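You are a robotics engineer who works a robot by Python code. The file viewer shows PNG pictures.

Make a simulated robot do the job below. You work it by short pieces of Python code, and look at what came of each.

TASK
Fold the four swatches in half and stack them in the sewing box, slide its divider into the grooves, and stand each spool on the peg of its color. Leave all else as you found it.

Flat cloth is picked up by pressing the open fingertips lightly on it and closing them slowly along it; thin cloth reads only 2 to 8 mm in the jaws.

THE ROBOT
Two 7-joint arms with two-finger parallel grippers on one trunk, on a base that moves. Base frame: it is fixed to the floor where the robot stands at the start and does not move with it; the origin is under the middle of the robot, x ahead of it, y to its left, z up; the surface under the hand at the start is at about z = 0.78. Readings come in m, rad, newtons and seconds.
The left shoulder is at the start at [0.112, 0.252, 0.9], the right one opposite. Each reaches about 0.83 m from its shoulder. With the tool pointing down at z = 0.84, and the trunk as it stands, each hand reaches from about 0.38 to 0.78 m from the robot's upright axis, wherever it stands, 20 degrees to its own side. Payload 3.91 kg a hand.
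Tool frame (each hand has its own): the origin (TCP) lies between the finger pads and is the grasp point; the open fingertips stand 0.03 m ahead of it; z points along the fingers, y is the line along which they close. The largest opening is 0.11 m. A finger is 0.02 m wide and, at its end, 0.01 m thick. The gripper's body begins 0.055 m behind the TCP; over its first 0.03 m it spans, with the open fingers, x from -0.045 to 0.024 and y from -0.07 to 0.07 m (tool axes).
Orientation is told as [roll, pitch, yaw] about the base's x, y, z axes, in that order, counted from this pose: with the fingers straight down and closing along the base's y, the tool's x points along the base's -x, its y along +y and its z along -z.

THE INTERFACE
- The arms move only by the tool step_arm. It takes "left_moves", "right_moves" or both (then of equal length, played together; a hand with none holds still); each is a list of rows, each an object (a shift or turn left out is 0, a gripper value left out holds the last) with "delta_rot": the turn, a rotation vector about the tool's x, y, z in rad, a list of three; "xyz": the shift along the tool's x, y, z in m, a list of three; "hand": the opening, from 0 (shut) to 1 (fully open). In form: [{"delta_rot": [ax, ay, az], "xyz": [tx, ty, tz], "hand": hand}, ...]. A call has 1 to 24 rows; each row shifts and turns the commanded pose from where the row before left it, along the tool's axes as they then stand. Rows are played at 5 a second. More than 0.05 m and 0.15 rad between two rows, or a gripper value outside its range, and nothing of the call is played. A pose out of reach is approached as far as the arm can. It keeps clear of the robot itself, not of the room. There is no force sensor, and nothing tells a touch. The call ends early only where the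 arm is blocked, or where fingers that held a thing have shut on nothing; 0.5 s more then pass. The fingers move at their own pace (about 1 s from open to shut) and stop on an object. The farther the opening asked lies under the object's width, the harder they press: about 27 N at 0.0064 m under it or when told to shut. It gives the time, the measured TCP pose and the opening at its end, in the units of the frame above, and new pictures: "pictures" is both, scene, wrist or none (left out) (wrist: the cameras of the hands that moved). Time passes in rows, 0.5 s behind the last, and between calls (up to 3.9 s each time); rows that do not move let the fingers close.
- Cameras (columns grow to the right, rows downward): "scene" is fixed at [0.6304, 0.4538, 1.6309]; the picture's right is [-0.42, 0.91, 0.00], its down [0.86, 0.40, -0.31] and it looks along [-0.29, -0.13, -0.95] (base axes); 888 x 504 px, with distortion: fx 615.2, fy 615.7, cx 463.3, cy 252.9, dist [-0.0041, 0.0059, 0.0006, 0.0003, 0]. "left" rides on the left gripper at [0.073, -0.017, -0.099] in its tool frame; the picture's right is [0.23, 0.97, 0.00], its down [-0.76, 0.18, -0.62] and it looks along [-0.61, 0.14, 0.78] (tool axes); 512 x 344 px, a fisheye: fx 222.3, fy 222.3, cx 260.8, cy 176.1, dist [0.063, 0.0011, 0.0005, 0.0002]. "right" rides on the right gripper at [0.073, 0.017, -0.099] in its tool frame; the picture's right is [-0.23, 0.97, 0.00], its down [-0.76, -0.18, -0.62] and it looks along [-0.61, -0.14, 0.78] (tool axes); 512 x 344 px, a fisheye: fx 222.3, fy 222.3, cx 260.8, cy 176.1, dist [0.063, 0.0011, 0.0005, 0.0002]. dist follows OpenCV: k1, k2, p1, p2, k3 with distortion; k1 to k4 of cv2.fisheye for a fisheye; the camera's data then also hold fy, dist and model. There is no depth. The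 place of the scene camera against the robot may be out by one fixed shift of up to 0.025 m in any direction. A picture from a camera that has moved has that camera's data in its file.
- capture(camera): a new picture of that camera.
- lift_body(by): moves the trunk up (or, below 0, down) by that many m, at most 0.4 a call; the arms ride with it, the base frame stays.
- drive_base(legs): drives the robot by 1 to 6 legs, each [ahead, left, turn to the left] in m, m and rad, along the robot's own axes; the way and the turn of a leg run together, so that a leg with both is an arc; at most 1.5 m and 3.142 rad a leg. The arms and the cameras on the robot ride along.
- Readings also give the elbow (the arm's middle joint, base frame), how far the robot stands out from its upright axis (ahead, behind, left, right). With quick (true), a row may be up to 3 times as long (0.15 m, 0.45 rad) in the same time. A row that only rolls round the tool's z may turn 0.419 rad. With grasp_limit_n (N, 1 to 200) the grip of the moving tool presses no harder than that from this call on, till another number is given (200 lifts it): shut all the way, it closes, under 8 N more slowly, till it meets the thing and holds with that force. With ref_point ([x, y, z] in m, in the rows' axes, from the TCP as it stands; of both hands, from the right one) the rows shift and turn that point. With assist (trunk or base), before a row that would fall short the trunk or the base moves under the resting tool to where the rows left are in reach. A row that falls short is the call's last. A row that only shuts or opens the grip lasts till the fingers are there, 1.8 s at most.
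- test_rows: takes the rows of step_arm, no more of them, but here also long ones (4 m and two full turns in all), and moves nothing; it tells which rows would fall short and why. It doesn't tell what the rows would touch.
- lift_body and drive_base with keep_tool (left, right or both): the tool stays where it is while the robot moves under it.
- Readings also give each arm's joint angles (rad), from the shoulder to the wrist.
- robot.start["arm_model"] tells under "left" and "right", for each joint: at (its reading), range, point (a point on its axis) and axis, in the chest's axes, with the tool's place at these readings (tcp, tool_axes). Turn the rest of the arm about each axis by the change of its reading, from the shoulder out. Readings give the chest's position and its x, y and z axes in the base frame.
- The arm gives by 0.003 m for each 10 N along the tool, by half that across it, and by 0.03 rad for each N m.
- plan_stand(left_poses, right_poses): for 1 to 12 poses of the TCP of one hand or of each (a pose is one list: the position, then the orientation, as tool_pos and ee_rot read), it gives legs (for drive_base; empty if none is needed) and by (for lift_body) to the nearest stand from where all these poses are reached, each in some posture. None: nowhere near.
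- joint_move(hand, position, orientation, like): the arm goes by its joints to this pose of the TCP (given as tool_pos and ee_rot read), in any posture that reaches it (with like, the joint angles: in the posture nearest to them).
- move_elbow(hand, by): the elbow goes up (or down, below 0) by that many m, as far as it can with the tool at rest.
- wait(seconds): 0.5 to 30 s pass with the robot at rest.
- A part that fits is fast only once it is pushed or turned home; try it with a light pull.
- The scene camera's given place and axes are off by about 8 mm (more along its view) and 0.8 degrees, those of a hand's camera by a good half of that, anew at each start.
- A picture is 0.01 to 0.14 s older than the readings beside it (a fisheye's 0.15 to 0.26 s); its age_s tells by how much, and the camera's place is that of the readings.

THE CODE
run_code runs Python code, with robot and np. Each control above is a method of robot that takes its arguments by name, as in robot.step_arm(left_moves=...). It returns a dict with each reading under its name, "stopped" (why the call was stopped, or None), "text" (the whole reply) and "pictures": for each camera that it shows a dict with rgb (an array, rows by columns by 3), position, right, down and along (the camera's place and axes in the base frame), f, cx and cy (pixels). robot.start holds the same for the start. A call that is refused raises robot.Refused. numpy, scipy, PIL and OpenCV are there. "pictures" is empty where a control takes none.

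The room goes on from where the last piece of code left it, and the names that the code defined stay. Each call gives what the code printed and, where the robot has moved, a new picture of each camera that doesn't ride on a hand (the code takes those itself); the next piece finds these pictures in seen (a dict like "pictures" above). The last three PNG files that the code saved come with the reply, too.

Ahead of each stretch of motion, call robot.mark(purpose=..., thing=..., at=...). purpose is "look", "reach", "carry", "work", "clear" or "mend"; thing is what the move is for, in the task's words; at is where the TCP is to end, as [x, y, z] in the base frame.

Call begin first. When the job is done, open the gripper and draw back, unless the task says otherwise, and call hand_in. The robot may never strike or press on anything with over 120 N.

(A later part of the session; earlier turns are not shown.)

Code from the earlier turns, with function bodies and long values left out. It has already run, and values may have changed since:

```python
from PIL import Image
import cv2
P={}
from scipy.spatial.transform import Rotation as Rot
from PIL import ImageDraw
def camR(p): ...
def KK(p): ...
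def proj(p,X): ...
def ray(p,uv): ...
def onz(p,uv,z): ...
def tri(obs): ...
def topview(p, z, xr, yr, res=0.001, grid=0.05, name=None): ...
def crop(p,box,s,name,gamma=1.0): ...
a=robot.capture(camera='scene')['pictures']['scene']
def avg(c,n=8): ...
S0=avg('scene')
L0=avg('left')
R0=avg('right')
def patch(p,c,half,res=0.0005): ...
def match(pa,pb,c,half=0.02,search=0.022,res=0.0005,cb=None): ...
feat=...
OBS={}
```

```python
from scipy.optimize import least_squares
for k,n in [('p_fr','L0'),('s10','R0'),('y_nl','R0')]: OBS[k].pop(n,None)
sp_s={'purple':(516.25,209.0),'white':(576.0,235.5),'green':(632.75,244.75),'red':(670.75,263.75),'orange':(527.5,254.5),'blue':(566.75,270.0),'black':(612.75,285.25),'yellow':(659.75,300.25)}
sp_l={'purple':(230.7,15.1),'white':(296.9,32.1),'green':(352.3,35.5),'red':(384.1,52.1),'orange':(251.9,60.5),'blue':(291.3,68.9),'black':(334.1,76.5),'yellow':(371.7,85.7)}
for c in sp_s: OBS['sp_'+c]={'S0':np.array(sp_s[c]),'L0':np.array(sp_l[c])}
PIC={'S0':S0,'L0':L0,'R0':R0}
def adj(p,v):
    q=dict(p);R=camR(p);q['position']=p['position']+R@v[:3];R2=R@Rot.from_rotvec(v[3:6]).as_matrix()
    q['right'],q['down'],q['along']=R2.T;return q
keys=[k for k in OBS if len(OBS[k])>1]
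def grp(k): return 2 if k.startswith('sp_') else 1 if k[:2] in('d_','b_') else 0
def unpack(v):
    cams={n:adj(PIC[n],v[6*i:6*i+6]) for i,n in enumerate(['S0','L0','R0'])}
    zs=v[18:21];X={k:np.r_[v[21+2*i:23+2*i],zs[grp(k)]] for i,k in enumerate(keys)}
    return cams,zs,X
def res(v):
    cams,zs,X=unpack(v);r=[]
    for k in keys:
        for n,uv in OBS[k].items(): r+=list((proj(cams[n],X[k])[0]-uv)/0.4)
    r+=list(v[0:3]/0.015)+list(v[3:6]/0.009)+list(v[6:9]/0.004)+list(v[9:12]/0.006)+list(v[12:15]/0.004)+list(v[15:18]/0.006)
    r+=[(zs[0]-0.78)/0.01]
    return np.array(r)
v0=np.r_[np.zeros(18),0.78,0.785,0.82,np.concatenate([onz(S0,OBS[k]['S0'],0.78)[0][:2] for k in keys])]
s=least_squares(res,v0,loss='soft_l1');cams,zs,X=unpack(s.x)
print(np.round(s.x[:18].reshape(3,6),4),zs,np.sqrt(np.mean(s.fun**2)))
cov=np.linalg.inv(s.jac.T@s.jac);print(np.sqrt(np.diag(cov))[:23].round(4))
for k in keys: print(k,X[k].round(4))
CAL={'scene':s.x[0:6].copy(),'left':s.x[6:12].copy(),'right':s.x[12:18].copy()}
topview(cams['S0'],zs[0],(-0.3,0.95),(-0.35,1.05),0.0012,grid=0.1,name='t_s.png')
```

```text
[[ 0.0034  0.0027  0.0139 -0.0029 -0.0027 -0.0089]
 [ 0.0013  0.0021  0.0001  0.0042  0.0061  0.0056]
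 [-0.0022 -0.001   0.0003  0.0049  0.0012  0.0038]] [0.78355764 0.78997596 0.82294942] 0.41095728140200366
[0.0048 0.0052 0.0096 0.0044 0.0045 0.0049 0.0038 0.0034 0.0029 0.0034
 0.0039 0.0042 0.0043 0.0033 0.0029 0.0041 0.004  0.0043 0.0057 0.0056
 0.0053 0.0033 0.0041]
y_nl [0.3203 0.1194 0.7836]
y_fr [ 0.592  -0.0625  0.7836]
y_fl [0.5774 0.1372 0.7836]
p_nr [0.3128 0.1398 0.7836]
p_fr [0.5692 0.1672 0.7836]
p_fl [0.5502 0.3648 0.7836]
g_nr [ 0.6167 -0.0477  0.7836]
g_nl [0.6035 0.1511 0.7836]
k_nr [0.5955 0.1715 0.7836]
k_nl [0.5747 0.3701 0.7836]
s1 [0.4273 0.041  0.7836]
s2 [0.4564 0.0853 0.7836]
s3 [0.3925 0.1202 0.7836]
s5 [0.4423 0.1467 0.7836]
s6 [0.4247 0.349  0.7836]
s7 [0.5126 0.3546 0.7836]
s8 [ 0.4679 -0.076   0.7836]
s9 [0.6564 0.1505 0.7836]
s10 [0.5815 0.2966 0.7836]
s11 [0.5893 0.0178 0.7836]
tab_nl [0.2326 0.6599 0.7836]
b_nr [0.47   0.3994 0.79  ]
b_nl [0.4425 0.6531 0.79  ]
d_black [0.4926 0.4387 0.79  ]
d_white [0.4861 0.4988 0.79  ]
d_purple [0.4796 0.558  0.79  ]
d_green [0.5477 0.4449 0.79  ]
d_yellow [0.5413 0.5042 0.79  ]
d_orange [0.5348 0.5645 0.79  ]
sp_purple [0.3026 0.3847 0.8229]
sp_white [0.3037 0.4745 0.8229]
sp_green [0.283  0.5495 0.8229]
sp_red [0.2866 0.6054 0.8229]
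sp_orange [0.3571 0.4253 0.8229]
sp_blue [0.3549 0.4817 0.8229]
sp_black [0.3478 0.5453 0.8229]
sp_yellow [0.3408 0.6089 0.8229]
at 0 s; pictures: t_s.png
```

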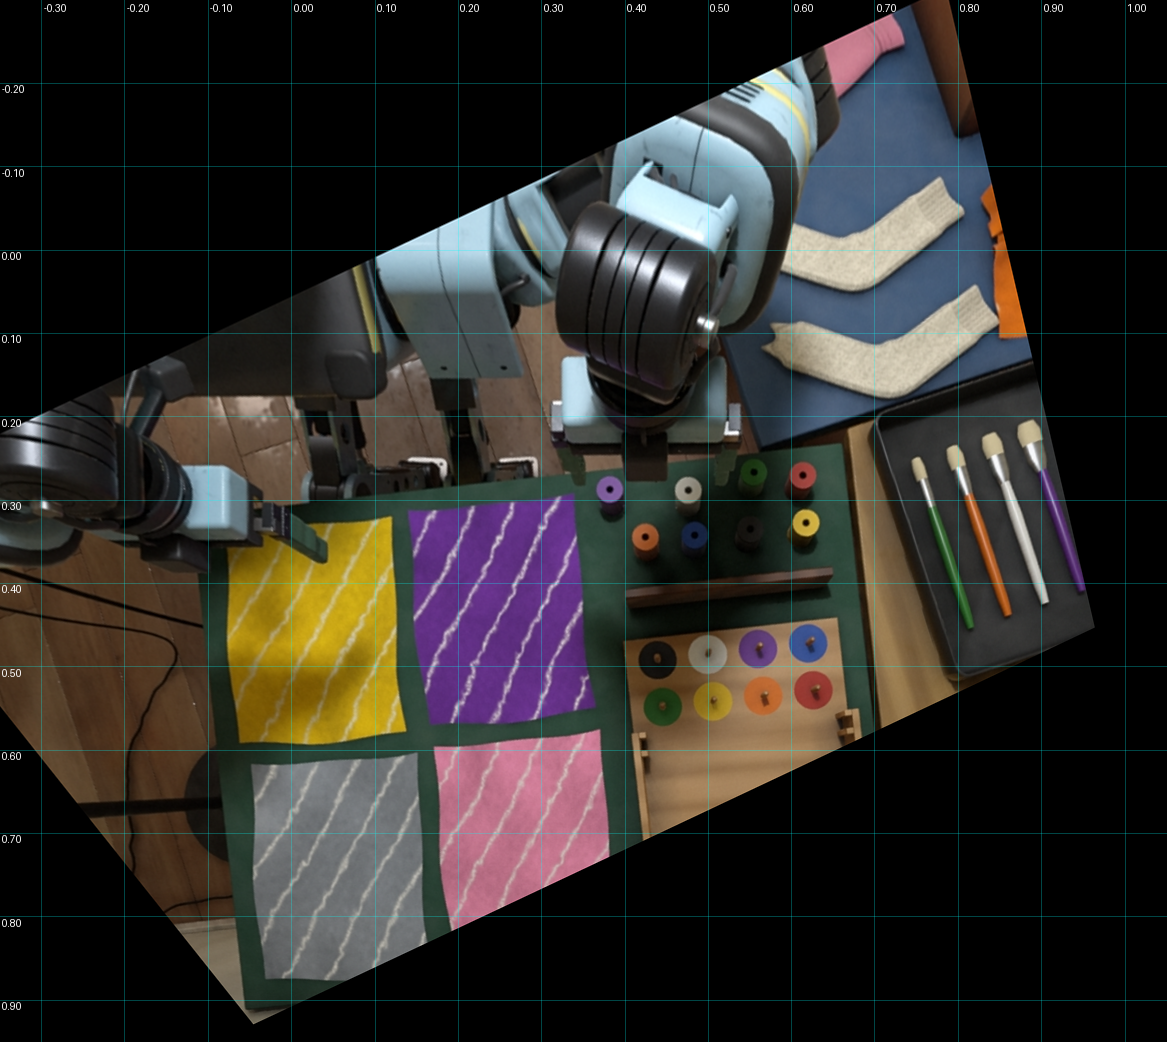

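```python
cS,cL,cR=cams['S0'],cams['L0'],cams['R0']
TH=np.radians(6.2);U=np.array([np.cos(TH),np.sin(TH),0]);V=np.array([-np.sin(TH),np.cos(TH),0]);Z=np.array([0,0,1.])
def T(X): X=np.array(X);return np.round(np.stack([X@U,X@V,X@Z],-1),4)
def W(u,v,z): return u*U+v*V+z*Z
a,e=tri([(cS,(445.25,403.75)),(cR,(464.5,151.9)),(cL,(216.8,186))]);print('wall front top',a,T(a),e);zw=a[2]
print('back top corner',T(onz(cR,(445.5,216.5),zw)),'back top mid',T(onz(cR,(510,189.5),zw)))
print('back inner bottom left',T(onz(cR,(505,176.5),0.79)), T(onz(cR,(460,193.5),0.79)))
for n,uv in {'Rpost1':(453.5,409),'Rpost2':(447.7,425.3),'Lpost1':(636.8,474.5),'Lpost2':(633,491),'Lwall':(647,474.3),'Rwall_out':(410.5,503),'Rwall_in':(418.5,503),'Lwall_in':(634.5,503),'Lwall_out':(641,503)}.items(): print(n,T(onz(cS,uv,zw)))
a,e=tri([(cS,(493,286.5)),(cR,(479,57.5)),(cL,(226.8,102))]);print('div',T(a),e)
for k in keys: print(k,T(X[k]))
print('grey far',T(onz(cS,(37.5,467),0.7836)),'table far',T(onz(cS,(4,486),0.7836)))
for n,(l,r) in {'yellow':((0.455,0.10),(0.47,-0.05)),'purple':((0.43,0.33),(0.44,0.18)),'grey':((0.735,0.13),(0.75,-0.02)),'pink':((0.71,0.355),(0.725,0.205)),'box':((0.62,0.62),(0.635,0.47)),'boxfar':((0.76,0.635),(0.775,0.485))}.items():
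    for yl,yr in((0,0),(-np.pi/2,np.pi/2),(np.pi/2,-np.pi/2)):
        r_=robot.plan_stand(left_poses=[[*l,0.815,0,0,yl+TH],[*l,0.98,0,0,yl+TH]],right_poses=[[*r,0.815,0,0,yr+TH],[*r,0.98,0,0,yr+TH]])
        print(n,round(yl,2),r_['text'] if r_ else None)
```

```text
wall front top [0.58279167 0.4099934  0.83668766] [0.6237 0.3447 0.8367] [array([-0.5, -0.4]), array([-0.1,  0. ]), array([0.4, 0.1])]
back top corner [[0.8119 0.3492 0.8367]] back top mid [[0.8108 0.572  0.8367]]
back inner bottom left [[0.8154 0.6007 0.79  ]] [[0.811  0.4264 0.79  ]]
Rpost1 [[0.6265 0.3571 0.8367]]
Rpost2 [[0.6471 0.3567 0.8367]]
Lpost1 [[0.6267 0.589  0.8367]]
Lpost2 [[0.6461 0.5892 0.8367]]
Lwall [[0.6225 0.6004 0.8367]]
Rwall_out [[0.7445 0.3447 0.8367]]
Rwall_in [[0.7414 0.3536 0.8367]]
Lwall_in [[0.6583 0.5941 0.8367]]
Lwall_out [[0.6558 0.6013 0.8367]]
div [0.461  0.3543 0.8288] [array([0. , 0.4]), array([0.6, 1.9]), array([-0.1, -2.3])]
y_nl [0.3313 0.0841 0.7836]
y_fr [ 0.5818 -0.126   0.7836]
y_fl [0.5888 0.074  0.7836]
p_nr [0.326  0.1052 0.7836]
p_fr [0.5839 0.1048 0.7836]
p_fl [0.5863 0.3032 0.7836]
g_nr [ 0.608  -0.114   0.7836]
g_nl [0.6163 0.085  0.7836]
k_nr [0.6105 0.1061 0.7836]
k_nl [0.6113 0.3058 0.7836]
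s1 [ 0.4292 -0.0054  0.7836]
s2 [0.4629 0.0355 0.7836]
s3 [0.4032 0.0771 0.7836]
s5 [0.4556 0.0981 0.7836]
s6 [0.4599 0.3011 0.7836]
s7 [0.5479 0.2971 0.7836]
s8 [ 0.4569 -0.1261  0.7836]
s9 [0.6688 0.0787 0.7836]
s10 [0.6101 0.232  0.7836]
s11 [ 0.5878 -0.0459  0.7836]
tab_nl [0.3025 0.631  0.7836]
b_nr [0.5104 0.3463 0.79  ]
b_nl [0.5105 0.6015 0.79  ]
d_black [0.5371 0.383  0.79  ]
d_white [0.5371 0.4434 0.79  ]
d_purple [0.5371 0.503  0.79  ]
d_green [0.5926 0.3832 0.79  ]
d_yellow [0.5926 0.4428 0.79  ]
d_orange [0.5926 0.5034 0.79  ]
sp_purple [0.3424 0.3498 0.8229]
sp_white [0.3531 0.4389 0.8229]
sp_green [0.3407 0.5157 0.8229]
sp_red [0.3503 0.5709 0.8229]
sp_orange [0.4009 0.3843 0.8229]
sp_blue [0.4048 0.4406 0.8229]
sp_black [0.4047 0.5046 0.8229]
sp_yellow [0.4046 0.5685 0.8229]
grey far [[ 0.865  -0.1245  0.7836]] table far [[ 0.8986 -0.1525  0.7836]]
yellow 0 legs: []
by: 0.2
yellow -1.57 legs: []
by: 0.2
yellow 1.57 legs: []
by: 0.2
purple 0 legs: [[0.075, 0.075, 0.0]]
by: 0.0
purple -1.57 legs: [[0.075, 0.075, 0.0]]
by: 0.0
purple 1.57 legs: [[0.075, 0.075, 0.0]]
by: 0.0
grey 0 legs: [[0.225, 0.225, 0.0]]
by: 0.2
grey -1.57 legs: [[0.225, 0.225, 0.0]]
by: 0.2
grey 1.57 legs: [[0.225, 0.225, 0.0]]
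by: 0.2
pink 0 legs: [[0.225, 0.225, 0.0]]
by: 0.2
pink -1.57 legs: [[0.225, 0.225, 0.0]]
by: 0.2
pink 1.57 legs: [[0.225, 0.225, 0.0]]
by: 0.2
box 0 legs: [[0.225, 0.225, 0.0], [0.0, 0.0, 0.262]]
by: 0.2
box -1.57 legs: [[0.225, 0.225, 0.0], [0.0, 0.0, 0.262]]
by: 0.2
box 1.57 legs: [[0.225, 0.225, 0.0], [0.0, 0.0, 0.262]]
by: 0.2
boxfar 0 legs: None
by: None
boxfar -1.57 legs: None
by: None
boxfar 1.57 legs: None
by: None
at 0 s; pictures: scene
```

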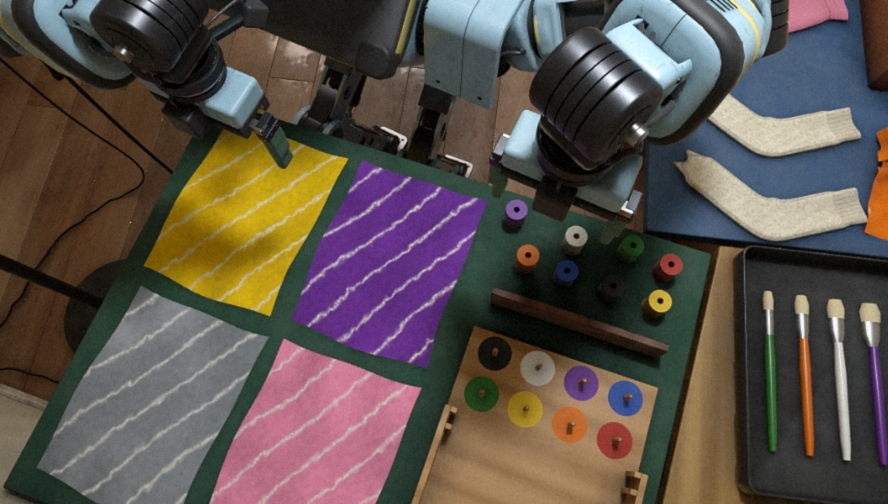

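```python
R00=np.diag([-1.,1,-1])
def R_of(rpy): return Rot.from_euler('xyz',rpy).as_matrix()@R00
def rpy_of(R): return Rot.from_matrix(R@R00).as_euler('xyz')
def Rax(a,t): return Rot.from_rotvec(np.array(a,float)*t).as_matrix()
def Rtool(yaw_deg,tilt_deg=0,side_deg=0):
    # yaw against the table; tilt>0: fingers point toward +u; side>0: fingers point toward +v
    return Rax(U,np.radians(side_deg))@Rax(V,-np.radians(tilt_deg))@Rax(Z,TH+np.radians(yaw_deg))@R00
AM=robot.start['arm_model']
def fk(h,q):
    m=AM[h];R=np.eye(3);t=np.zeros(3);pts=[];axs=[]
    for i in range(7):
        a=np.array(m['axis'][i]);a=a/np.linalg.norm(a);p=np.array(m['point'][i])
        pts.append(R@p+t);axs.append(R@a)
        Ri=Rax(a,q[i]-m['at'][i]);t=t+R@(p-Ri@p);R=R@Ri
    return R@np.array(m['tcp'])+t,R@np.array(m['tool_axes']).T,np.array(pts),np.array(axs)
ST=dict(robot.start)
def upd(r):
    for k,v in r.items():
        if k not in('pictures',): ST[k]=v
    return r
def pose(h): return np.array(ST[h+'_tool_pos']),R_of(ST[h+'_ee_rot'])
def chest(): return np.array(ST['chest position']),np.array(ST['chest axes']).T
c,Rc=chest()
for h in('left','right'):
    p,R,pts,_=fk(h,ST[h+'_joint angles']);print(c+Rc@p,rpy_of(Rc@R).round(3),(c+pts@Rc.T).round(3)[[1,3,5]])
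from scipy.spatial.transform import Slerp
def rows_from(p0,R0,seq):
    rows=[]
    for p,R,g in seq:
        row={'xyz':[float(x) for x in R0.T@(p-p0)],'delta_rot':[float(x) for x in Rot.from_matrix(R0.T@R).as_rotvec()]}
        if g is not None: row['hand']=float(g)
        rows.append(row);p0,R0=p,R
    return rows
def test(l=None,r=None):
    kw={}
    if l: kw['left_moves']=rows_from(*pose('left'),l)
    if r: kw['right_moves']=rows_from(*pose('right'),r)
    return robot.test_rows(**kw)['text']
print(test([(W(0.457,0.05,0.90),Rtool(-90),None),(W(0.457,0.05,0.812),Rtool(-90),None),(W(0.457,0.05,0.99),Rtool(-90),None)],
           [(W(0.457,-0.094,0.90),Rtool(90),None),(W(0.457,-0.094,0.812),Rtool(90),None),(W(0.457,-0.094,0.99),Rtool(90),None)]))
crop(S0,(150,0,560,200),3,'a.png',0.55)
```

```text
[0.37581499 0.44050782 1.0435729 ] [-0.005  0.002  0.007] [[0.112 0.252 0.9  ]
 [0.117 0.527 1.089]
 [0.376 0.441 1.234]]
[0.422331   0.07457455 0.99885044] [ 0.006 -0.006  0.004] [[ 0.112 -0.252  0.9  ]
 [ 0.407 -0.201  1.048]
 [ 0.421  0.073  1.189]]
left hand would fall short: row 1, 2, 3 (row 1: joint 2 at its end (1 is at the shoulder); short by 0.018 m and 0.07 rad; the last pose is in reach with the trunk moved by 0.15 m; with assist the robot looks for a place from which the rows are in reach)
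at 0 s; pictures: scene, a.png
```

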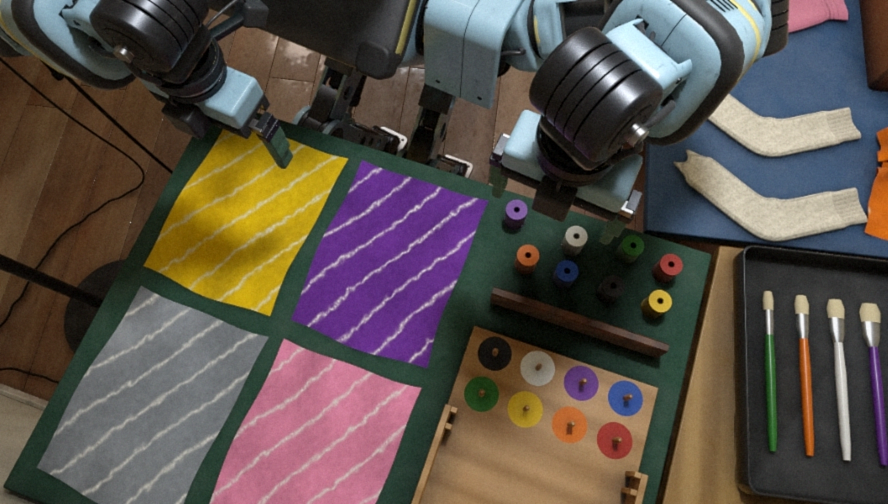

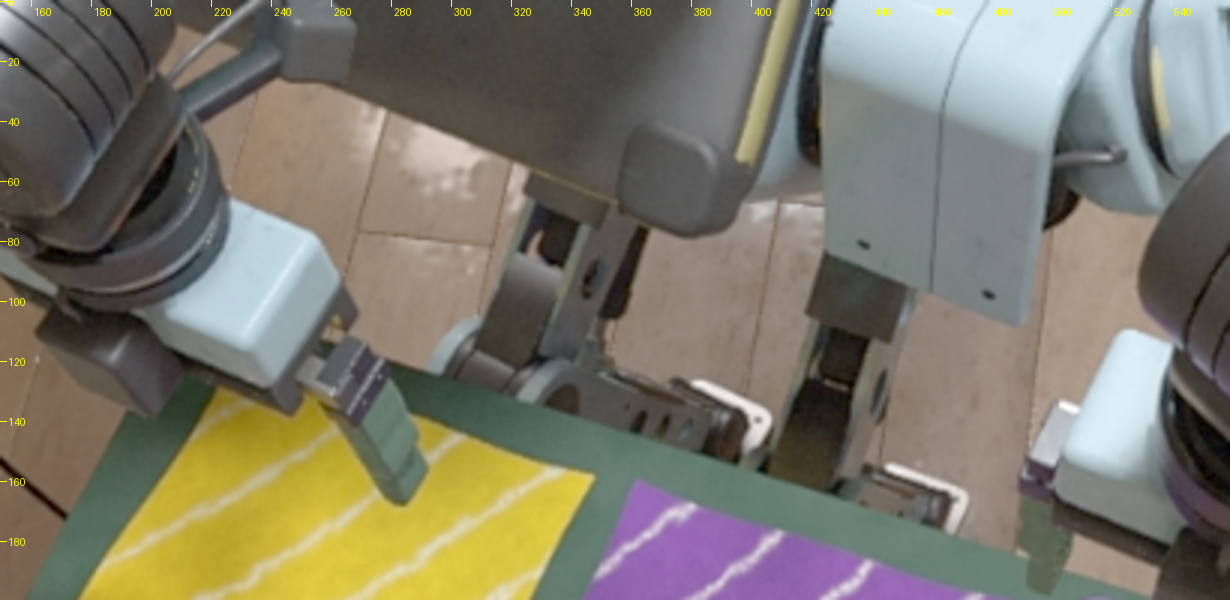

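```python
robot.mark(purpose='reach',thing='yellow swatch',at=[float(x) for x in W(0.457,0.05,0.812)])
r=upd(robot.lift_body(by=0.15,keep_tool='both'));print(r['text'])
print(test([(W(0.457,0.05,0.90),Rtool(-90),None),(W(0.457,0.05,0.812),Rtool(-90),None),(W(0.457,0.05,0.99),Rtool(-90),None)],
           [(W(0.457,-0.094,0.90),Rtool(90),None),(W(0.457,-0.094,0.812),Rtool(90),None),(W(0.457,-0.094,0.99),Rtool(90),None)]))
```

```text
clock: 2.8
left_tool_pos: [0.376, 0.441, 1.0434]
left_ee_rot: [-0.002, 0.002, 0.01]
left_finger_gap: 0.11
left_joint angles: [0.644, 1.915, 0.29, 1.993, 2.04, -1.737, 0.511]
left_elbow: [0.1, 0.562, 1.1699]
right_tool_pos: [0.4224, 0.0743, 0.9983]
right_ee_rot: [0.007, -0.007, 0.004]
right_finger_gap: 0.11
right_joint angles: [2.346, 0.014, -1.36, 1.587, 1.768, -1.77, 1.609]
right_elbow: [0.405, -0.2279, 1.119]
trunk travel left (down, up): [-0.313, 0.202]
robot x, y, heading: [0.001, 0.0019, -0.002]
stands out: [0.49, 0.31, 0.64, 0.31]
chest position: [0.0626, 0.0001, 1.0585]
chest axes: [[0.8377, 0.0, -0.5461], [0.0, 1.0, 0.0], [0.5461, 0.0, 0.8377]]
left hand would fall short: row 1, 2, 3 (row 1: joint 2 at its end (1 is at the shoulder); short by 0.013 m and 0.052 rad; the last pose is in reach with the trunk moved by 0.15 m; with assist the robot looks for a place from which the rows are in reach)
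at 3 s; pictures: scene
```

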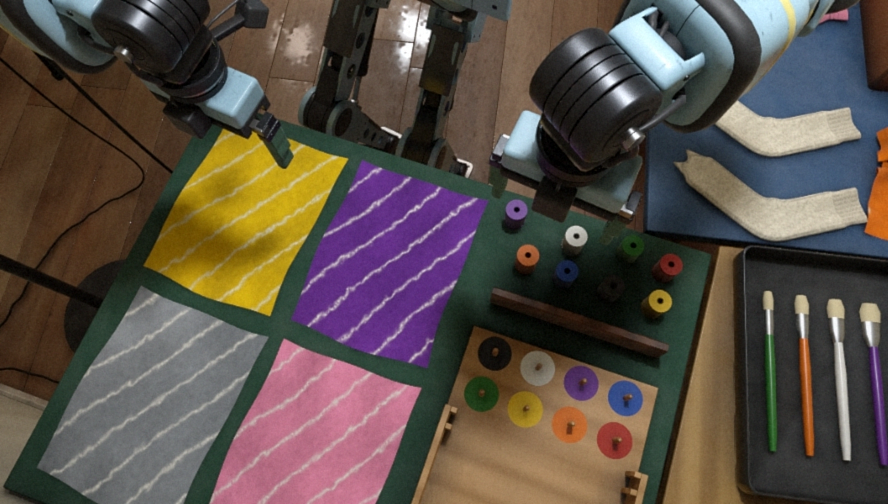

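```python
RNG=np.array(AM['left']['range'])
CH_P=np.array([0.0626-0.0,0,1.0585]);CH_R=np.array(ST['chest axes']).T
def chest_at(bu,bv,psi_deg):
    Rz=Rax(Z,TH+np.radians(psi_deg));return W(bu,bv,0)+Rz@CH_P,Rz@CH_R
def ik(h,p,R,ch,seed,wseed=0.003):
    c,Rc=ch;pl=Rc.T@(p-c);Rl=Rc.T@R
    def f(q):
        a,B,pts,_=fk(h,q)
        mid=(q-RNG.mean(1))/(RNG[:,1]-RNG[:,0])*2
        return np.r_[(a-pl)*10,Rot.from_matrix(B@Rl.T).as_rotvec()*2,wseed*(q-seed),0.02*mid**5]
    s=least_squares(f,np.clip(seed,RNG[:,0]+.01,RNG[:,1]-.01),bounds=(RNG[:,0],RNG[:,1]),max_nfev=60)
    a,B,pts,_=fk(h,s.x)
    return s.x,np.linalg.norm(a-pl),(c+pts@Rc.T)
SEED={'left':np.array([1.6,0.3,-1.0,1.5,1.5,-1.5,0.]),'right':np.array([1.6,0.3,-1.0,1.5,1.5,-1.5,0.])}
def tip2tcp(tip,R): return tip-0.03*R[:,2]
def show(name,ch,u,v,z,tilt=0,half=0.072):
    for h,sg in(('left',1),('right',-1)):
        R=Rtool(-90*sg,tilt);q,e,pts=ik(h,tip2tcp(W(u,v+sg*half,z),R),R,ch,SEED[h])
        print(name,h,q.round(2),'err %.4f'%e,'elbow',T(pts[3]).round(2),'d %.3f'%np.linalg.norm(pts[5]-pts[1]))
ch=chest_at(0,0,-6.2)
show('yel',ch,0.457,-0.022,0.783);show('yel up',ch,0.457,-0.022,0.96)
for B in[(0.10,0.2,20),(0.13,0.2,12)]:
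    ch=chest_at(*B);print(B)
    show('touch',ch,0.79,0.474,0.90,35);show('end',ch,0.68,0.474,0.80,20);show('purple',ch,0.456,0.203,0.783);show('pink',ch,0.739,0.205,0.783)
```

```text
yel left [ 2.15  0.54 -1.71  1.98  1.52 -1.44 -0.02] err 0.0000 elbow [0.42 0.35 1.04] d 0.402
yel right [ 2.15  0.37 -1.71  1.82  1.54 -1.44 -0.22] err 0.0000 elbow [ 0.36 -0.38  1.05] d 0.440
yel up left [ 2.5   0.53 -1.58  1.9   1.91 -1.63 -0.08] err 0.0000 elbow [0.4  0.35 1.15] d 0.421
yel up right [ 2.49  0.36 -1.59  1.75  1.91 -1.62 -0.28] err 0.0000 elbow [ 0.34 -0.38  1.16] d 0.457
(0.1, 0.2, 20)
touch left [ 2.05  0.28 -1.26  1.06  1.11 -1.21 -1.15] err 0.0000 elbow [0.37 0.64 1.03] d 0.582
touch right [ 2.24  0.08 -1.62  1.1   1.07 -1.46 -0.17] err 0.0000 elbow [0.57 0.11 1.08] d 0.577
end left [ 2.    0.48 -1.46  1.42  1.24 -1.3  -0.97] err 0.0000 elbow [0.33 0.69 1.  ] d 0.524
end right [ 2.15  0.11 -1.7   1.35  1.25 -1.45  0.05] err 0.0000 elbow [0.58 0.1  1.05] d 0.538
purple left [ 2.17  0.08 -1.72  1.92  1.53 -1.43 -0.08] err 0.0000 elbow [0.4  0.58 1.05] d 0.416
purple right [ 2.13  0.88 -1.75  2.51  1.44 -1.47  0.42] err 0.0060 elbow [ 0.56 -0.15  1.04] d 0.256
pink left [ 2.06 -0.4  -1.57  0.45  1.5  -1.41 -1.06] err 0.0221 elbow [0.42 0.42 1.02] d 0.637
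pink right [ 2.11  0.79 -1.65  1.54  1.55 -1.47 -0.47] err 0.0000 elbow [ 0.57 -0.13  1.04] d 0.501
(0.13, 0.2, 12)
touch left [ 1.98  0.62 -1.21  1.46  1.07 -1.3  -0.97] err 0.0000 elbow [0.4  0.69 1.01] d 0.516
touch right [ 2.23 -0.14 -1.59  0.99  1.06 -1.45 -0.21] err 0.0000 elbow [0.56 0.11 1.07] d 0.592
end left [ 1.98  0.8  -1.46  1.74  1.21 -1.32 -0.82] err 0.0000 elbow [0.36 0.73 1.01] d 0.459
end right [ 2.13 -0.09 -1.68  1.25  1.23 -1.47  0.02] err 0.0000 elbow [0.57 0.1  1.04] d 0.554
purple left [ 2.17  0.24 -1.74  2.15  1.5  -1.42  0.14] err 0.0000 elbow [0.47 0.58 1.05] d 0.358
purple right [ 2.15  0.67 -1.76  2.51  1.42 -1.46  0.48] err 0.0001 elbow [ 0.57 -0.15  1.04] d 0.258
pink left [ 2.09 -0.14 -1.62  0.79  1.56 -1.5  -0.85] err 0.0000 elbow [0.49 0.46 1.03] d 0.614
pink right [ 2.13  0.6  -1.67  1.51  1.56 -1.46 -0.45] err 0.0000 elbow [ 0.58 -0.13  1.04] d 0.508
at 3 s; pictures: none, as the robot has not moved
```

```python
def cal(p,c): return adj(p,CAL[c])
def tview(p,z,ur,vr,res=0.0005,grid=0.02,name=None,gamma=1.0):
    us=np.arange(ur[0],ur[1]-1e-9,res);vs=np.arange(vr[0],vr[1]-1e-9,res)
    Vv,Uu=np.meshgrid(vs,us)
    uv=proj(p,Uu.ravel()[:,None]*U+Vv.ravel()[:,None]*V+z*Z).astype(np.float32)
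    im=cv2.remap(p['rgb'],uv[:,0].reshape(Uu.shape),uv[:,1].reshape(Uu.shape),cv2.INTER_CUBIC)
    if name:
        I=Image.fromarray((255*(im/255.)**gamma).astype(np.uint8));D=ImageDraw.Draw(I,'RGBA')
        for g in np.arange(np.ceil(ur[0]/grid)*grid,ur[1],grid):
            v=(g-ur[0])/res;D.line([0,v,im.shape[1],v],fill=(0,255,255,50));D.text((2,v),'%.2f'%g,fill=(255,255,255,255))
        for g in np.arange(np.ceil(vr[0]/grid)*grid,vr[1],grid):
            u=(g-vr[0])/res;D.line([u,0,u,im.shape[0]],fill=(0,255,255,50));D.text((u+2,2),'%.2f'%g,fill=(255,255,255,255))
        I.save(name)
    return im
ZT=0.7836
tview(cal(S0,'scene'),ZT,(0.29,0.91),(-0.17,0.34),0.0006,name='a.png')
tview(cal(R0,'right'),ZT,(0.29,0.65),(-0.17,0.14),0.0005,name='b.png')
q0=np.array(ST['left_joint angles']);R=Rtool(-90)
q1,e,_=ik('left',W(0.459,0.05,0.90),R,chest(),SEED['left']);print(q1.round(2),e)
c,Rc=chest()
for t in np.linspace(0,1,9):
    p,B,pts,_=fk('left',q0+(q1-q0)*t);print(T(c+Rc@p),rpy_of(Rc@B).round(2),T(c+Rc@pts[3]))
```

```text
[ 2.34  0.54 -1.66  1.97  1.73 -1.52 -0.04] 1.8183746988189743e-06
[0.4218 0.3978 1.0435] [-0.    0.    0.01] [0.1603 0.5484 1.1696]
[0.4244 0.4074 1.0015] [-0.16 -0.02 -0.01] [0.1542 0.5664 1.1121]
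[0.4368 0.386  0.9598] [-0.3  -0.05 -0.1 ] [0.1705 0.5698 1.0565]
[0.4548 0.3379 0.928 ] [-0.4  -0.11 -0.25] [0.2063 0.5589 1.0123]
[0.4705 0.2717 0.9106] [-0.45 -0.17 -0.45] [0.2554 0.5347 0.9869]
[0.4773 0.1988 0.9052] [-0.41 -0.22 -0.69] [0.3094 0.4996 0.9844]
[0.4736 0.1313 0.9052] [-0.31 -0.23 -0.96] [0.3592 0.456  1.0053]
[0.4643 0.0794 0.904 ] [-0.16 -0.16 -1.23] [0.3967 0.407  1.0465]
[0.459 0.05  0.9  ] [ 0.   -0.   -1.46] [0.4157 0.3553 1.102 ]
at 3 s; pictures: a.png, b.png
```

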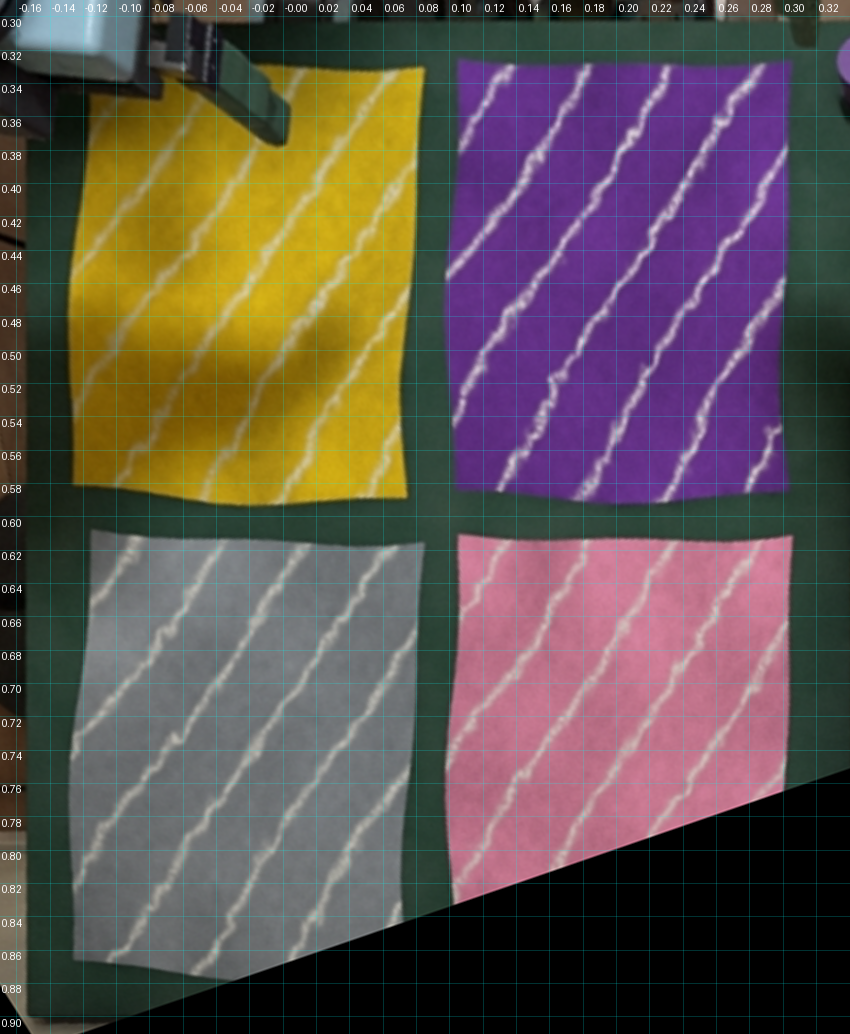

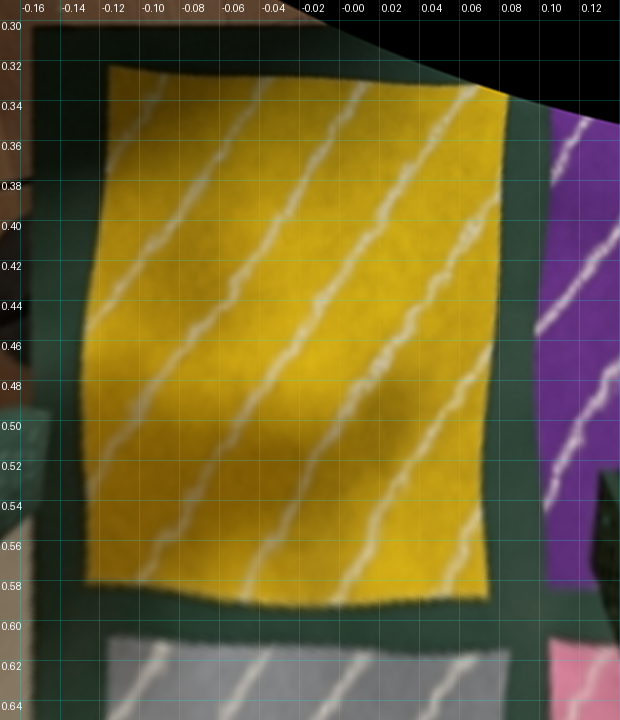

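```python
from scipy.interpolate import PchipInterpolator, CubicSpline
GAP={'left':1.0,'right':1.0}
def ease(n,a=0.3):
    t=np.linspace(0,1,2001);w=np.minimum(1,np.minimum(t,1-t)/a+0.15) if a>0 else np.ones_like(t)
    s=np.r_[0,np.cumsum((w[1:]+w[:-1])/2)];s/=s[-1]
    return np.interp(np.linspace(0,1,n+1)[1:],t,s)
def plan(paths,vmax=0.04,wmax=0.14,n=None,a=0.25,start=None):
    # paths: {hand:[(p,R,g),...]} with the same number of waypoints; smooth curve through them
    full={}
    for h,w in paths.items():
        p0,R0=(start or {}).get(h) or pose(h);g=GAP[h];L=[(p0,R0,g)]
        for p,R,gg in w:
            g=g if gg is None else gg;L.append((np.array(p,float),R,g))
        full[h]=L
    m=len(L);d=[]
    for i in range(1,m):
        d.append(max(max(np.linalg.norm(F[i][0]-F[i-1][0])/vmax,Rot.from_matrix(F[i-1][1].T@F[i][1]).magnitude()/wmax) for F in full.values())+1e-3)
    t=np.r_[0,np.cumsum(d)];N=n or max(2,int(np.ceil(t[-1])));t/=t[-1]
    while True:
        s=np.clip(ease(N,a),0,1);out={};ok=True
        for h,F in full.items():
            Pp=PchipInterpolator(t,np.array([T_(f[0]) for f in F]))(s);Pp=Pp@np.stack([U,V,Z])
            Rr=Slerp(t,Rot.from_matrix(np.array([f[1] for f in F])))(s).as_matrix()
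            G=np.interp(s,t,[f[2] for f in F]);out[h]=list(zip(Pp,Rr,G))
            rw=rows_from(F[0][0],F[0][1],out[h])
            if max(np.linalg.norm(x['xyz']) for x in rw)>min(0.0495,vmax*1.2) or max(np.linalg.norm(x['delta_rot']) for x in rw)>0.149: ok=False
        if ok: return out
        N+=1
def T_(X): return np.array([X@U,X@V,X@Z])
CMD={}
def play(seqs,pictures='none',from_cmd=False,**kw):
    N=len(next(iter(seqs.values())));rows={h:rows_from(*(CMD[h] if from_cmd else pose(h)),s) for h,s in seqs.items()}
    for i in range(0,N,24):
        r=upd(robot.step_arm(**{h+'_moves':rw[i:i+24] for h,rw in rows.items()},pictures=pictures if i+24>=N else 'none',**kw))
        if r['stopped']: print('STOPPED',r['stopped']);break
    for h,s in seqs.items():
        CMD[h]=s[-1][:2]
        if s[-1][2] is not None: GAP[h]=s[-1][2]
        p,R=pose(h);print(h,'rows',N,'at',T(p),'err mm',(T_(p-s[-1][0])*1000).round(1),'rot',Rot.from_matrix(R@s[-1][1].T).as_rotvec().round(3),'gap',ST[h+'_finger_gap'],'q',ST[h+'_joint angles'])
    return r
def tst(seqs):
    kw={}
    for h,s in seqs.items():
        if len(s)>24: s=[s[int(round(i))] for i in np.linspace(0,len(s)-1,24)]
        kw[h+'_moves']=rows_from(*pose(h),s)
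    return robot.test_rows(**kw)['text']
def mark(purpose,thing,p): robot.mark(purpose=purpose,thing=thing,at=[float(x) for x in p])
def pinchpts(u,v,yaw,half=0.072):
    a=np.radians(yaw);return {'left':(u-half*np.sin(a),v+half*np.cos(a)),'right':(u+half*np.sin(a),v-half*np.cos(a))}
YW=-2.2;PP=pinchpts(0.458,-0.024,YW)
RR={'left':Rtool(-90+YW),'right':Rtool(90+YW)}
s=plan({'right':[(W(*PP['right'],0.90),RR['right'],0.045/0.11)]})
print(tst(s))
mark('reach','yellow swatch',W(*PP['right'],0.812))
r=play(s)
q1,e,_=ik('left',W(*PP['left'],0.90),RR['left'],chest(),SEED['left'])
mark('reach','yellow swatch',W(*PP['left'],0.812))
try:
    r=upd(robot.joint_move(hand='left',position=[float(x) for x in W(*PP['left'],0.90)],orientation=[float(x) for x in rpy_of(RR['left'])],like=[float(x) for x in q1]));print(r['text'])
except robot.Refused as e: print('refused',e)
L1=avg('left',4);R1=avg('right',4)
crop(L1,(0,0,512,344),2,'a.png');crop(R1,(0,0,512,344),2,'b.png')
```

```text
every row is in reach
right rows 14 at [ 0.4547 -0.0966  0.9009] err mm [-0.5 -0.6  0.9] rot [ 0.    -0.002 -0.002] gap 0.0465 q [2.14, 0.375, -1.438, 1.836, 1.599, -1.698, -0.176]
clock: 10.0
left_tool_pos: [0.4528, 0.0974, 0.9007]
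left_ee_rot: [0.0, -0.004, -1.497]
left_finger_gap: 0.11
left_joint angles: [2.309, 0.539, -1.609, 1.963, 1.71, -1.553, -0.077]
left_elbow: [0.3769, 0.397, 1.0898]
right_tool_pos: [0.4628, -0.0466, 0.9015]
right_ee_rot: [-0.002, 0.0, 1.637]
right_finger_gap: 0.0465
right_joint angles: [2.154, 0.374, -1.433, 1.834, 1.607, -1.705, -0.173]
right_elbow: [0.4, -0.346, 1.0491]
trunk travel left (down, up): [-0.313, 0.202]
robot x, y, heading: [0.001, 0.0019, -0.002]
stands out: [0.52, 0.32, 0.46, 0.41]
chest position: [0.0632, -0.0001, 1.0557]
chest axes: [[0.8359, 0.0, -0.5488], [0.0, 1.0, 0.0], [0.5488, 0.0, 0.8359]]
at 10 s; pictures: scene, a.png, b.png
```

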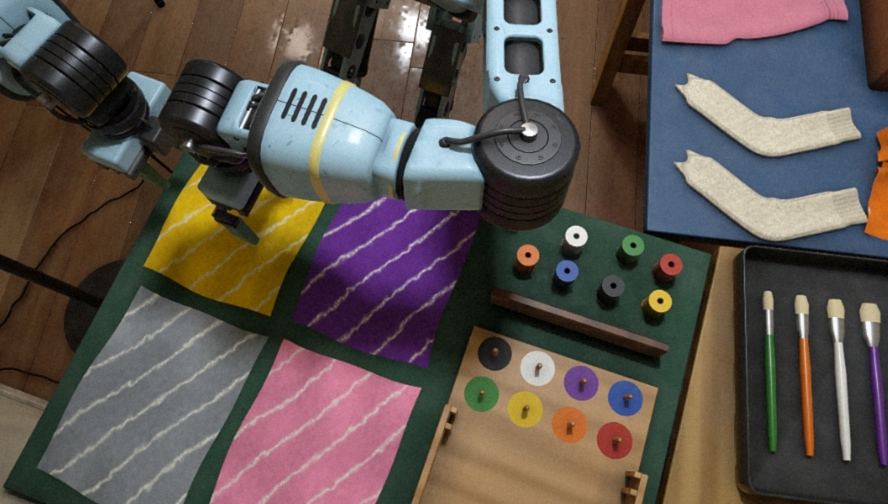

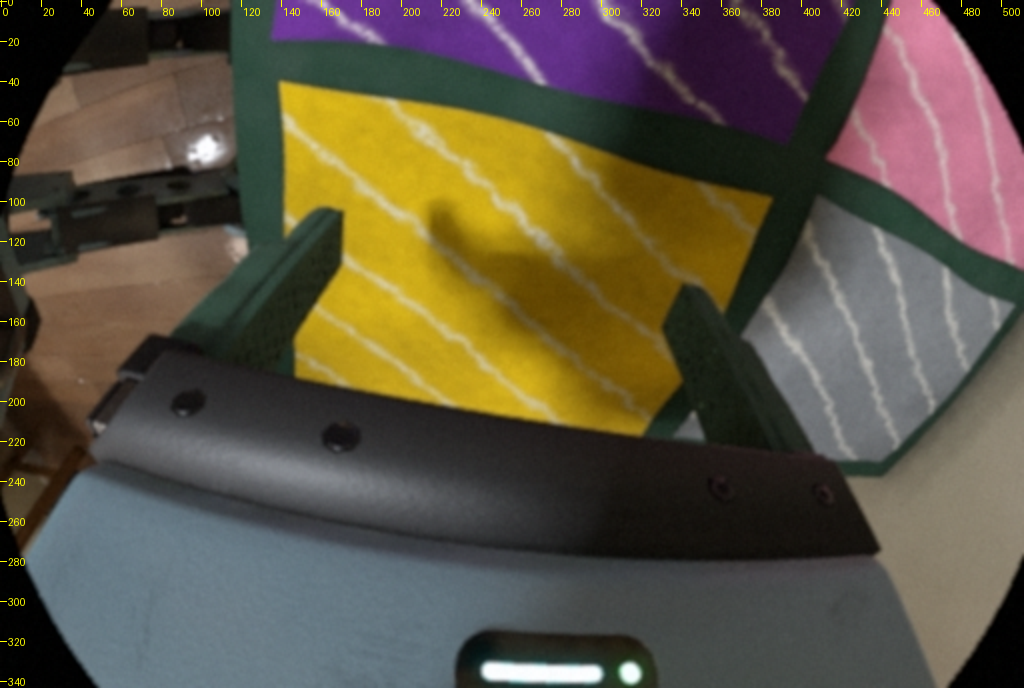

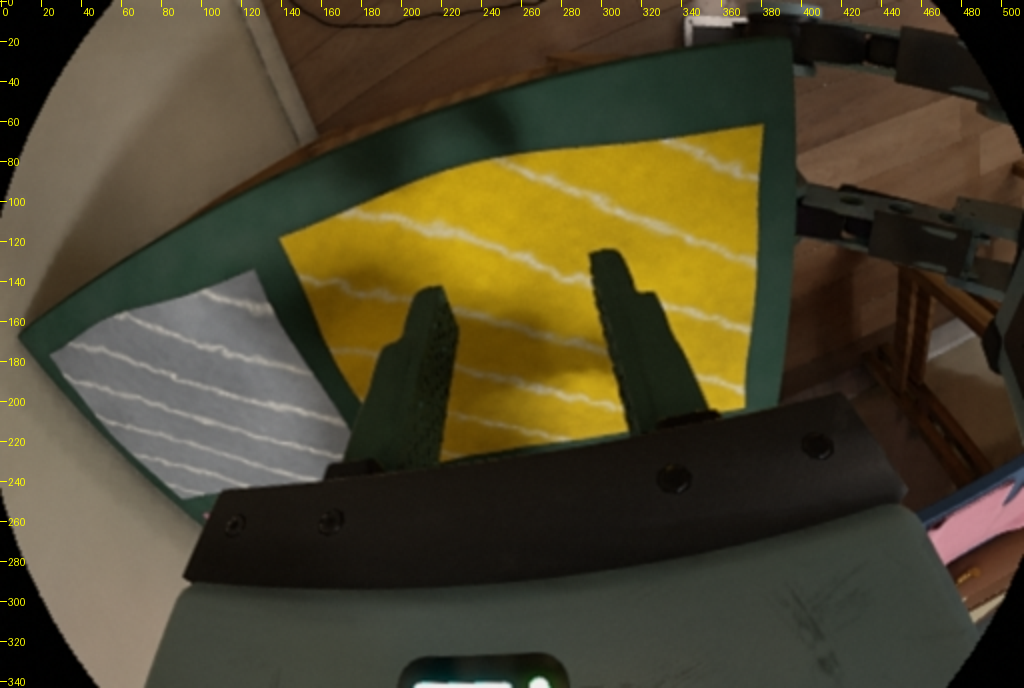

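```python
PIC.update({'L1':L1,'R1':R1})
CT={'S':'scene','L':'left','R':'right'}
extra={'y_nr':(0.323,-0.116),'g_fr':(0.866,-0.125),'s13':(0.455,-0.125),'s14':(0.53,-0.125),'s15':(0.466,0.075),'s16':(0.545,0.07),'s17':(0.33,0.065),'s18':(0.584,-0.098),'s19':(0.615,-0.038),'s20':(0.612,-0.088),'s21':(0.616,0.012),'s22':(0.617,0.063),'s23':(0.542,0.102),'s24':(0.327,-0.088),'s25':(0.378,0.106)}
XF={k:X[k] for k in keys}
for k,(u,v) in extra.items():
    XF[k]=W(u,v,ZT);OBS[k]={}
    ref='R0' if k in('y_nr','s24') else 'S0'
    OBS[k][ref]=proj(cal(PIC[ref],CT[ref[0]]),XF[k])[0]
def addmatches(n,ks,thr=0.93,half=0.018,search=0.01):
    pb=cal(PIC[n],CT[n[0]]);out=[]
    for k in ks:
        if n in OBS[k]: continue
        ref=list(OBS[k])[0];pa=cal(PIC[ref],CT[ref[0]]);c=onz(pa,OBS[k][ref],XF[k][2])[0]
        uv=proj(pb,c)[0]
        if not(8<uv[0]<pb['rgb'].shape[1]-8 and 8<uv[1]<pb['rgb'].shape[0]-8): continue
        uv,v,Xm=match(pa,pb,c,half=half,search=search)
        if v>thr and np.abs(Xm-c).max()<search-0.001: OBS[k][n]=uv;out.append('%s %.2f %s'%(k,v,(T_(Xm-c)[:2]*1000).round(1)))
    print(n,'; '.join(out))
tk=[k for k in XF if grp(k)==0]
for n in['L0','R0','L1','R1']: addmatches(n,tk)
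def BA(verbose=True):
    global CAL,ZS,DP
    ks=[k for k in OBS if len(OBS[k])>1 and k in XF];hp=[n for n in PIC if n[0]!='S']
    o=21+6*len(hp)
    def un(v):
        cm={}
        for n in PIC:
            i='SLR'.index(n[0]);d=v[6*i:6*i+6]
            if n in hp: j=21+6*hp.index(n);d=d+v[j:j+6]
            cm[n]=adj(PIC[n],d)
        return cm,np.c_[v[o:].reshape(-1,2),[v[18+grp(k)] for k in ks]]
    idx={n:[i for i,k in enumerate(ks) if n in OBS[k]] for n in PIC}
    uvs={n:np.array([OBS[ks[i]][n] for i in idx[n]]) for n in PIC}
    def f(v):
        cm,XX=un(v);r=[((proj(cm[n],XX[idx[n]])-uvs[n])/0.45).ravel() for n in PIC if idx[n]]
        r+=[v[0:3]/0.015,v[3:6]/0.009,v[6:9]/0.003,v[9:12]/0.006,v[12:15]/0.003,v[15:18]/0.006,[(v[18]-0.78)/0.01],(v[21:o].reshape(-1,6)/np.array([.0018]*3+[.004]*3)).ravel()]
        return np.concatenate(r)
    v0=np.r_[CAL['scene'],CAL['left'],CAL['right'],ZS,np.zeros(6*len(hp)),np.concatenate([XF[k][:2] for k in ks])]
    s=least_squares(f,v0,loss='soft_l1',x_scale=0.003);cm,XX=un(s.x)
    CAL={c:s.x[6*i:6*i+6].copy() for i,c in enumerate(['scene','left','right'])};ZS=s.x[18:21].copy()
    for k,x in zip(ks,XX): XF[k]=x
    sd=np.sqrt(np.diag(np.linalg.inv(s.jac.T@s.jac)))
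    print(s.x[:18].reshape(3,6).round(4),ZS.round(4),sd[18:21].round(4),'rms',np.sqrt(np.mean(s.fun**2)).round(2))
    for j,n in enumerate(hp): print(n,(T_(cm[n]['position']-cal(PIC[n],CT[n[0]])['position'])*1000).round(1))
    return cm
ZS=zs.copy();CM=BA()
for k in['y_nr','y_nl','y_fr','y_fl','p_nr','p_fl','k_nl']: print(k,T(XF[k]))
# finger model overlay
def overlay(p,h,name,box=(120,70,400,230),s=4):
    pos,R=pose(h);g=ST[h+'_finger_gap'];im=Image.fromarray((255*(p['rgb']/255.)**0.6).astype(np.uint8)).crop(box);im=im.resize((im.width*s,im.height*s),Image.BICUBIC);D=ImageDraw.Draw(im)
    for sg in(1,-1):
        pts=np.array([[.01,g/2*sg,-0.02],[.01,g/2*sg,.03],[-.01,g/2*sg,.03],[-.01,g/2*sg,-0.02],[-.01,g/2*sg,.03],[-.01,(g/2+.01)*sg,.03],[.01,(g/2+.01)*sg,.03],[.01,g/2*sg,.03]])
        uv=(proj(p,pos+pts@R.T)-np.array(box[:2])+.5)*s;D.line([tuple(x) for x in uv],fill=(255,0,0))
    im.save(name)
overlay(cal(L1,'left'),'left','a.png');overlay(cal(R1,'right'),'right','b.png')
```

```text
L0 s13 0.97 [ 1.4 -1.2]; s14 0.96 [ 2.9 -0.8]; s15 0.99 [-0.9  0.6]; s16 0.98 [-1.4  0.7]; s17 0.99 [-0.1 -1. ]; s18 0.98 [ 0.5 -0.1]; s19 0.98 [-1.4  1.2]; s20 0.98 [-1.9  1.2]; s21 0.98 [-1.4  0.7]; s23 0.97 [ 0.5 -0.1]; s25 0.99 [ 0.9 -0.6]
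R0 s13 1.00 [0. 0.]; s14 1.00 [ 0.5 -0.1]; s15 1.00 [-0.4  0.6]; s16 1.00 [0.1 0.5]; s18 0.99 [ 0.4 -0.6]; s19 1.00 [-0.4  0.6]; s20 0.99 [-0.5  0.1]; s21 0.99 [-0.5  0.1]; s22 1.00 [-0.5  0.1]; s23 1.00 [-0.4  0.6]; s25 1.00 [0.1 0.5]
L1 y_nl 1.00 [6.8 7.3]; y_fl 0.99 [7.4 7.7]; p_nr 0.99 [6.8 6.8]; p_fr 0.98 [7.4 7.7]; g_nl 0.93 [8.4 7.6]; k_nr 0.99 [8.4 7.6]; s3 1.00 [6.3 7.4]; s5 1.00 [6.3 7.4]; s9 0.98 [8.4 7.6]; s15 0.98 [5.3 7.5]; s16 0.99 [6.3 7.4]; s17 1.00 [6.8 7.3]; s21 0.98 [6.8 6.8]; s22 0.97 [7.8 7.2]; s23 0.99 [6.8 7.3]; s25 0.98 [7.3 6.8]
R1 s8 0.97 [8.5 4.1]; y_nr 0.99 [7.4 3.2]; s13 0.98 [8.  4.2]; s17 0.99 [7.1 5.3]; s24 0.99 [6.9 3.3]
[[ 0.0039  0.0036  0.0185 -0.0041 -0.003  -0.0108]
 [ 0.0002  0.0036  0.001   0.0003  0.0017  0.0017]
 [ 0.0018  0.0005  0.0015  0.0039  0.003   0.0028]] [0.7873 0.7939 0.826 ] [0.0033 0.0033 0.0034] rms 0.42
L0 [ 0.4  0.9 -0.5]
R0 [ 0.8 -0.2  0.1]
L1 [-0.6 -0.6  0.7]
R1 [-0.5 -0.2 -0.4]
y_nr [ 0.3281 -0.1109  0.7873]
y_nl [0.3357 0.0876 0.7873]
y_fr [ 0.5839 -0.12    0.7873]
y_fl [0.5904 0.078  0.7873]
p_nr [0.3302 0.1083 0.7873]
p_fl [0.5876 0.3048 0.7873]
k_nl [0.6123 0.3074 0.7873]
at 10 s; pictures: a.png, b.png
```

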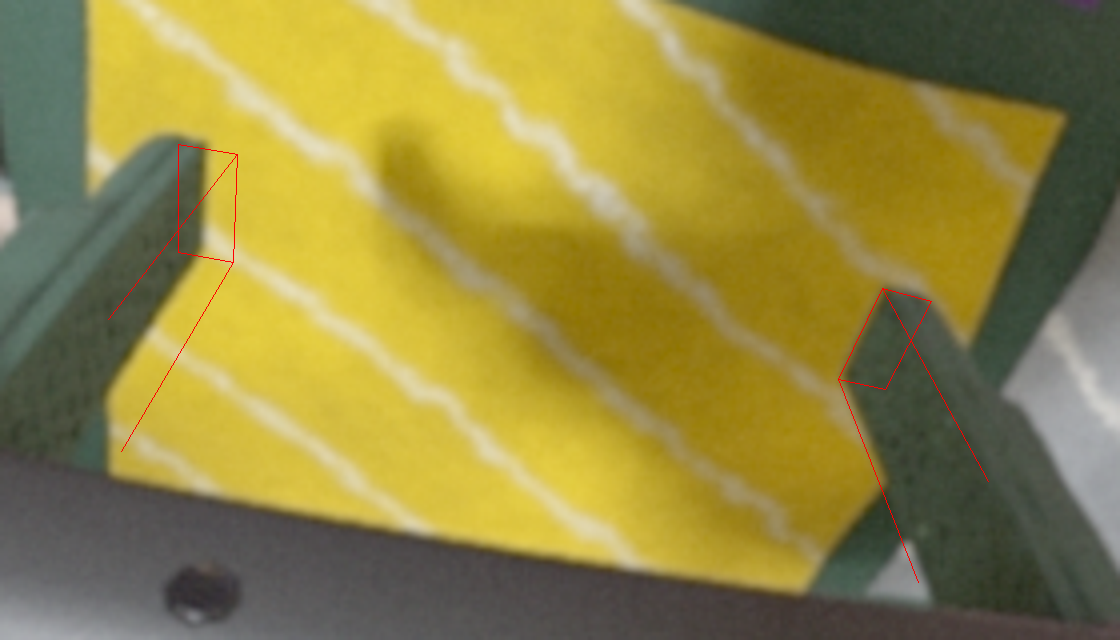

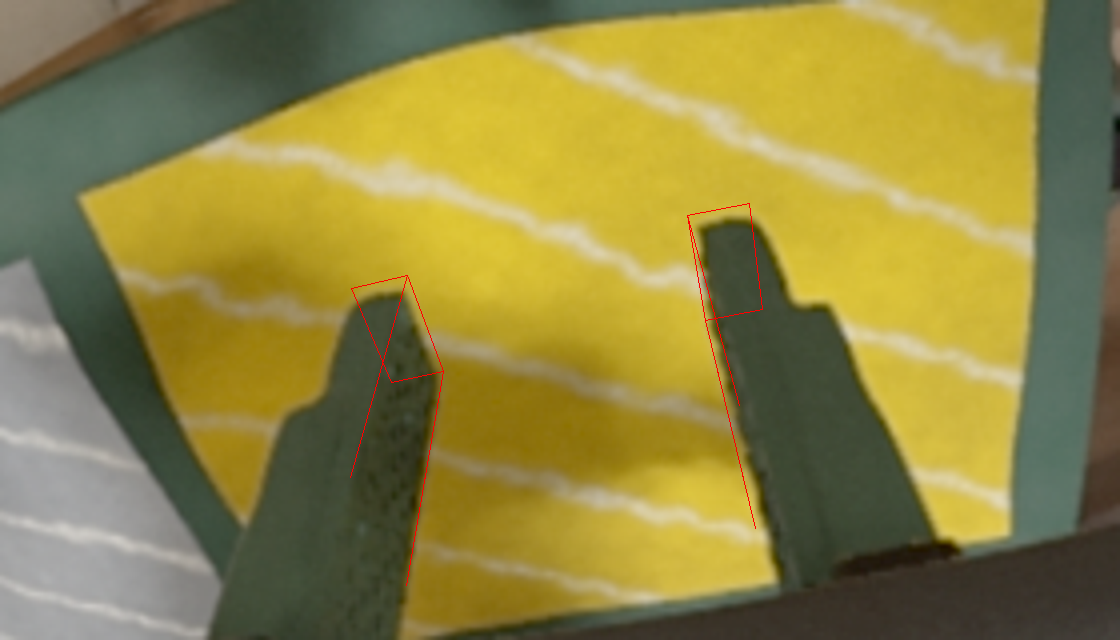

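```python
def multi(items,name,gamma=0.6):
    ims=[]
    for p,box,s in items:
        crop(p,box,s,'tmp_.bmp',gamma);ims.append(Image.open('tmp_.bmp').copy())
    I=Image.new('RGB',(sum(i.width+6 for i in ims),max(i.height for i in ims)));x=0
    for i in ims: I.paste(i,(x,0));x+=i.width+6
    I.save(name)
multi([(L1,(145,95,195,150),10),(L1,(320,130,370,185),10)],'a.png')
multi([(R0,(150,140,200,195),10),(R0,(330,105,380,160),10)],'b.png')
multi([(R1,(195,130,245,185),10),(R1,(280,115,330,170),10)],'c.png')
```

```text
at 10 s; pictures: a.png, b.png, c.png
```

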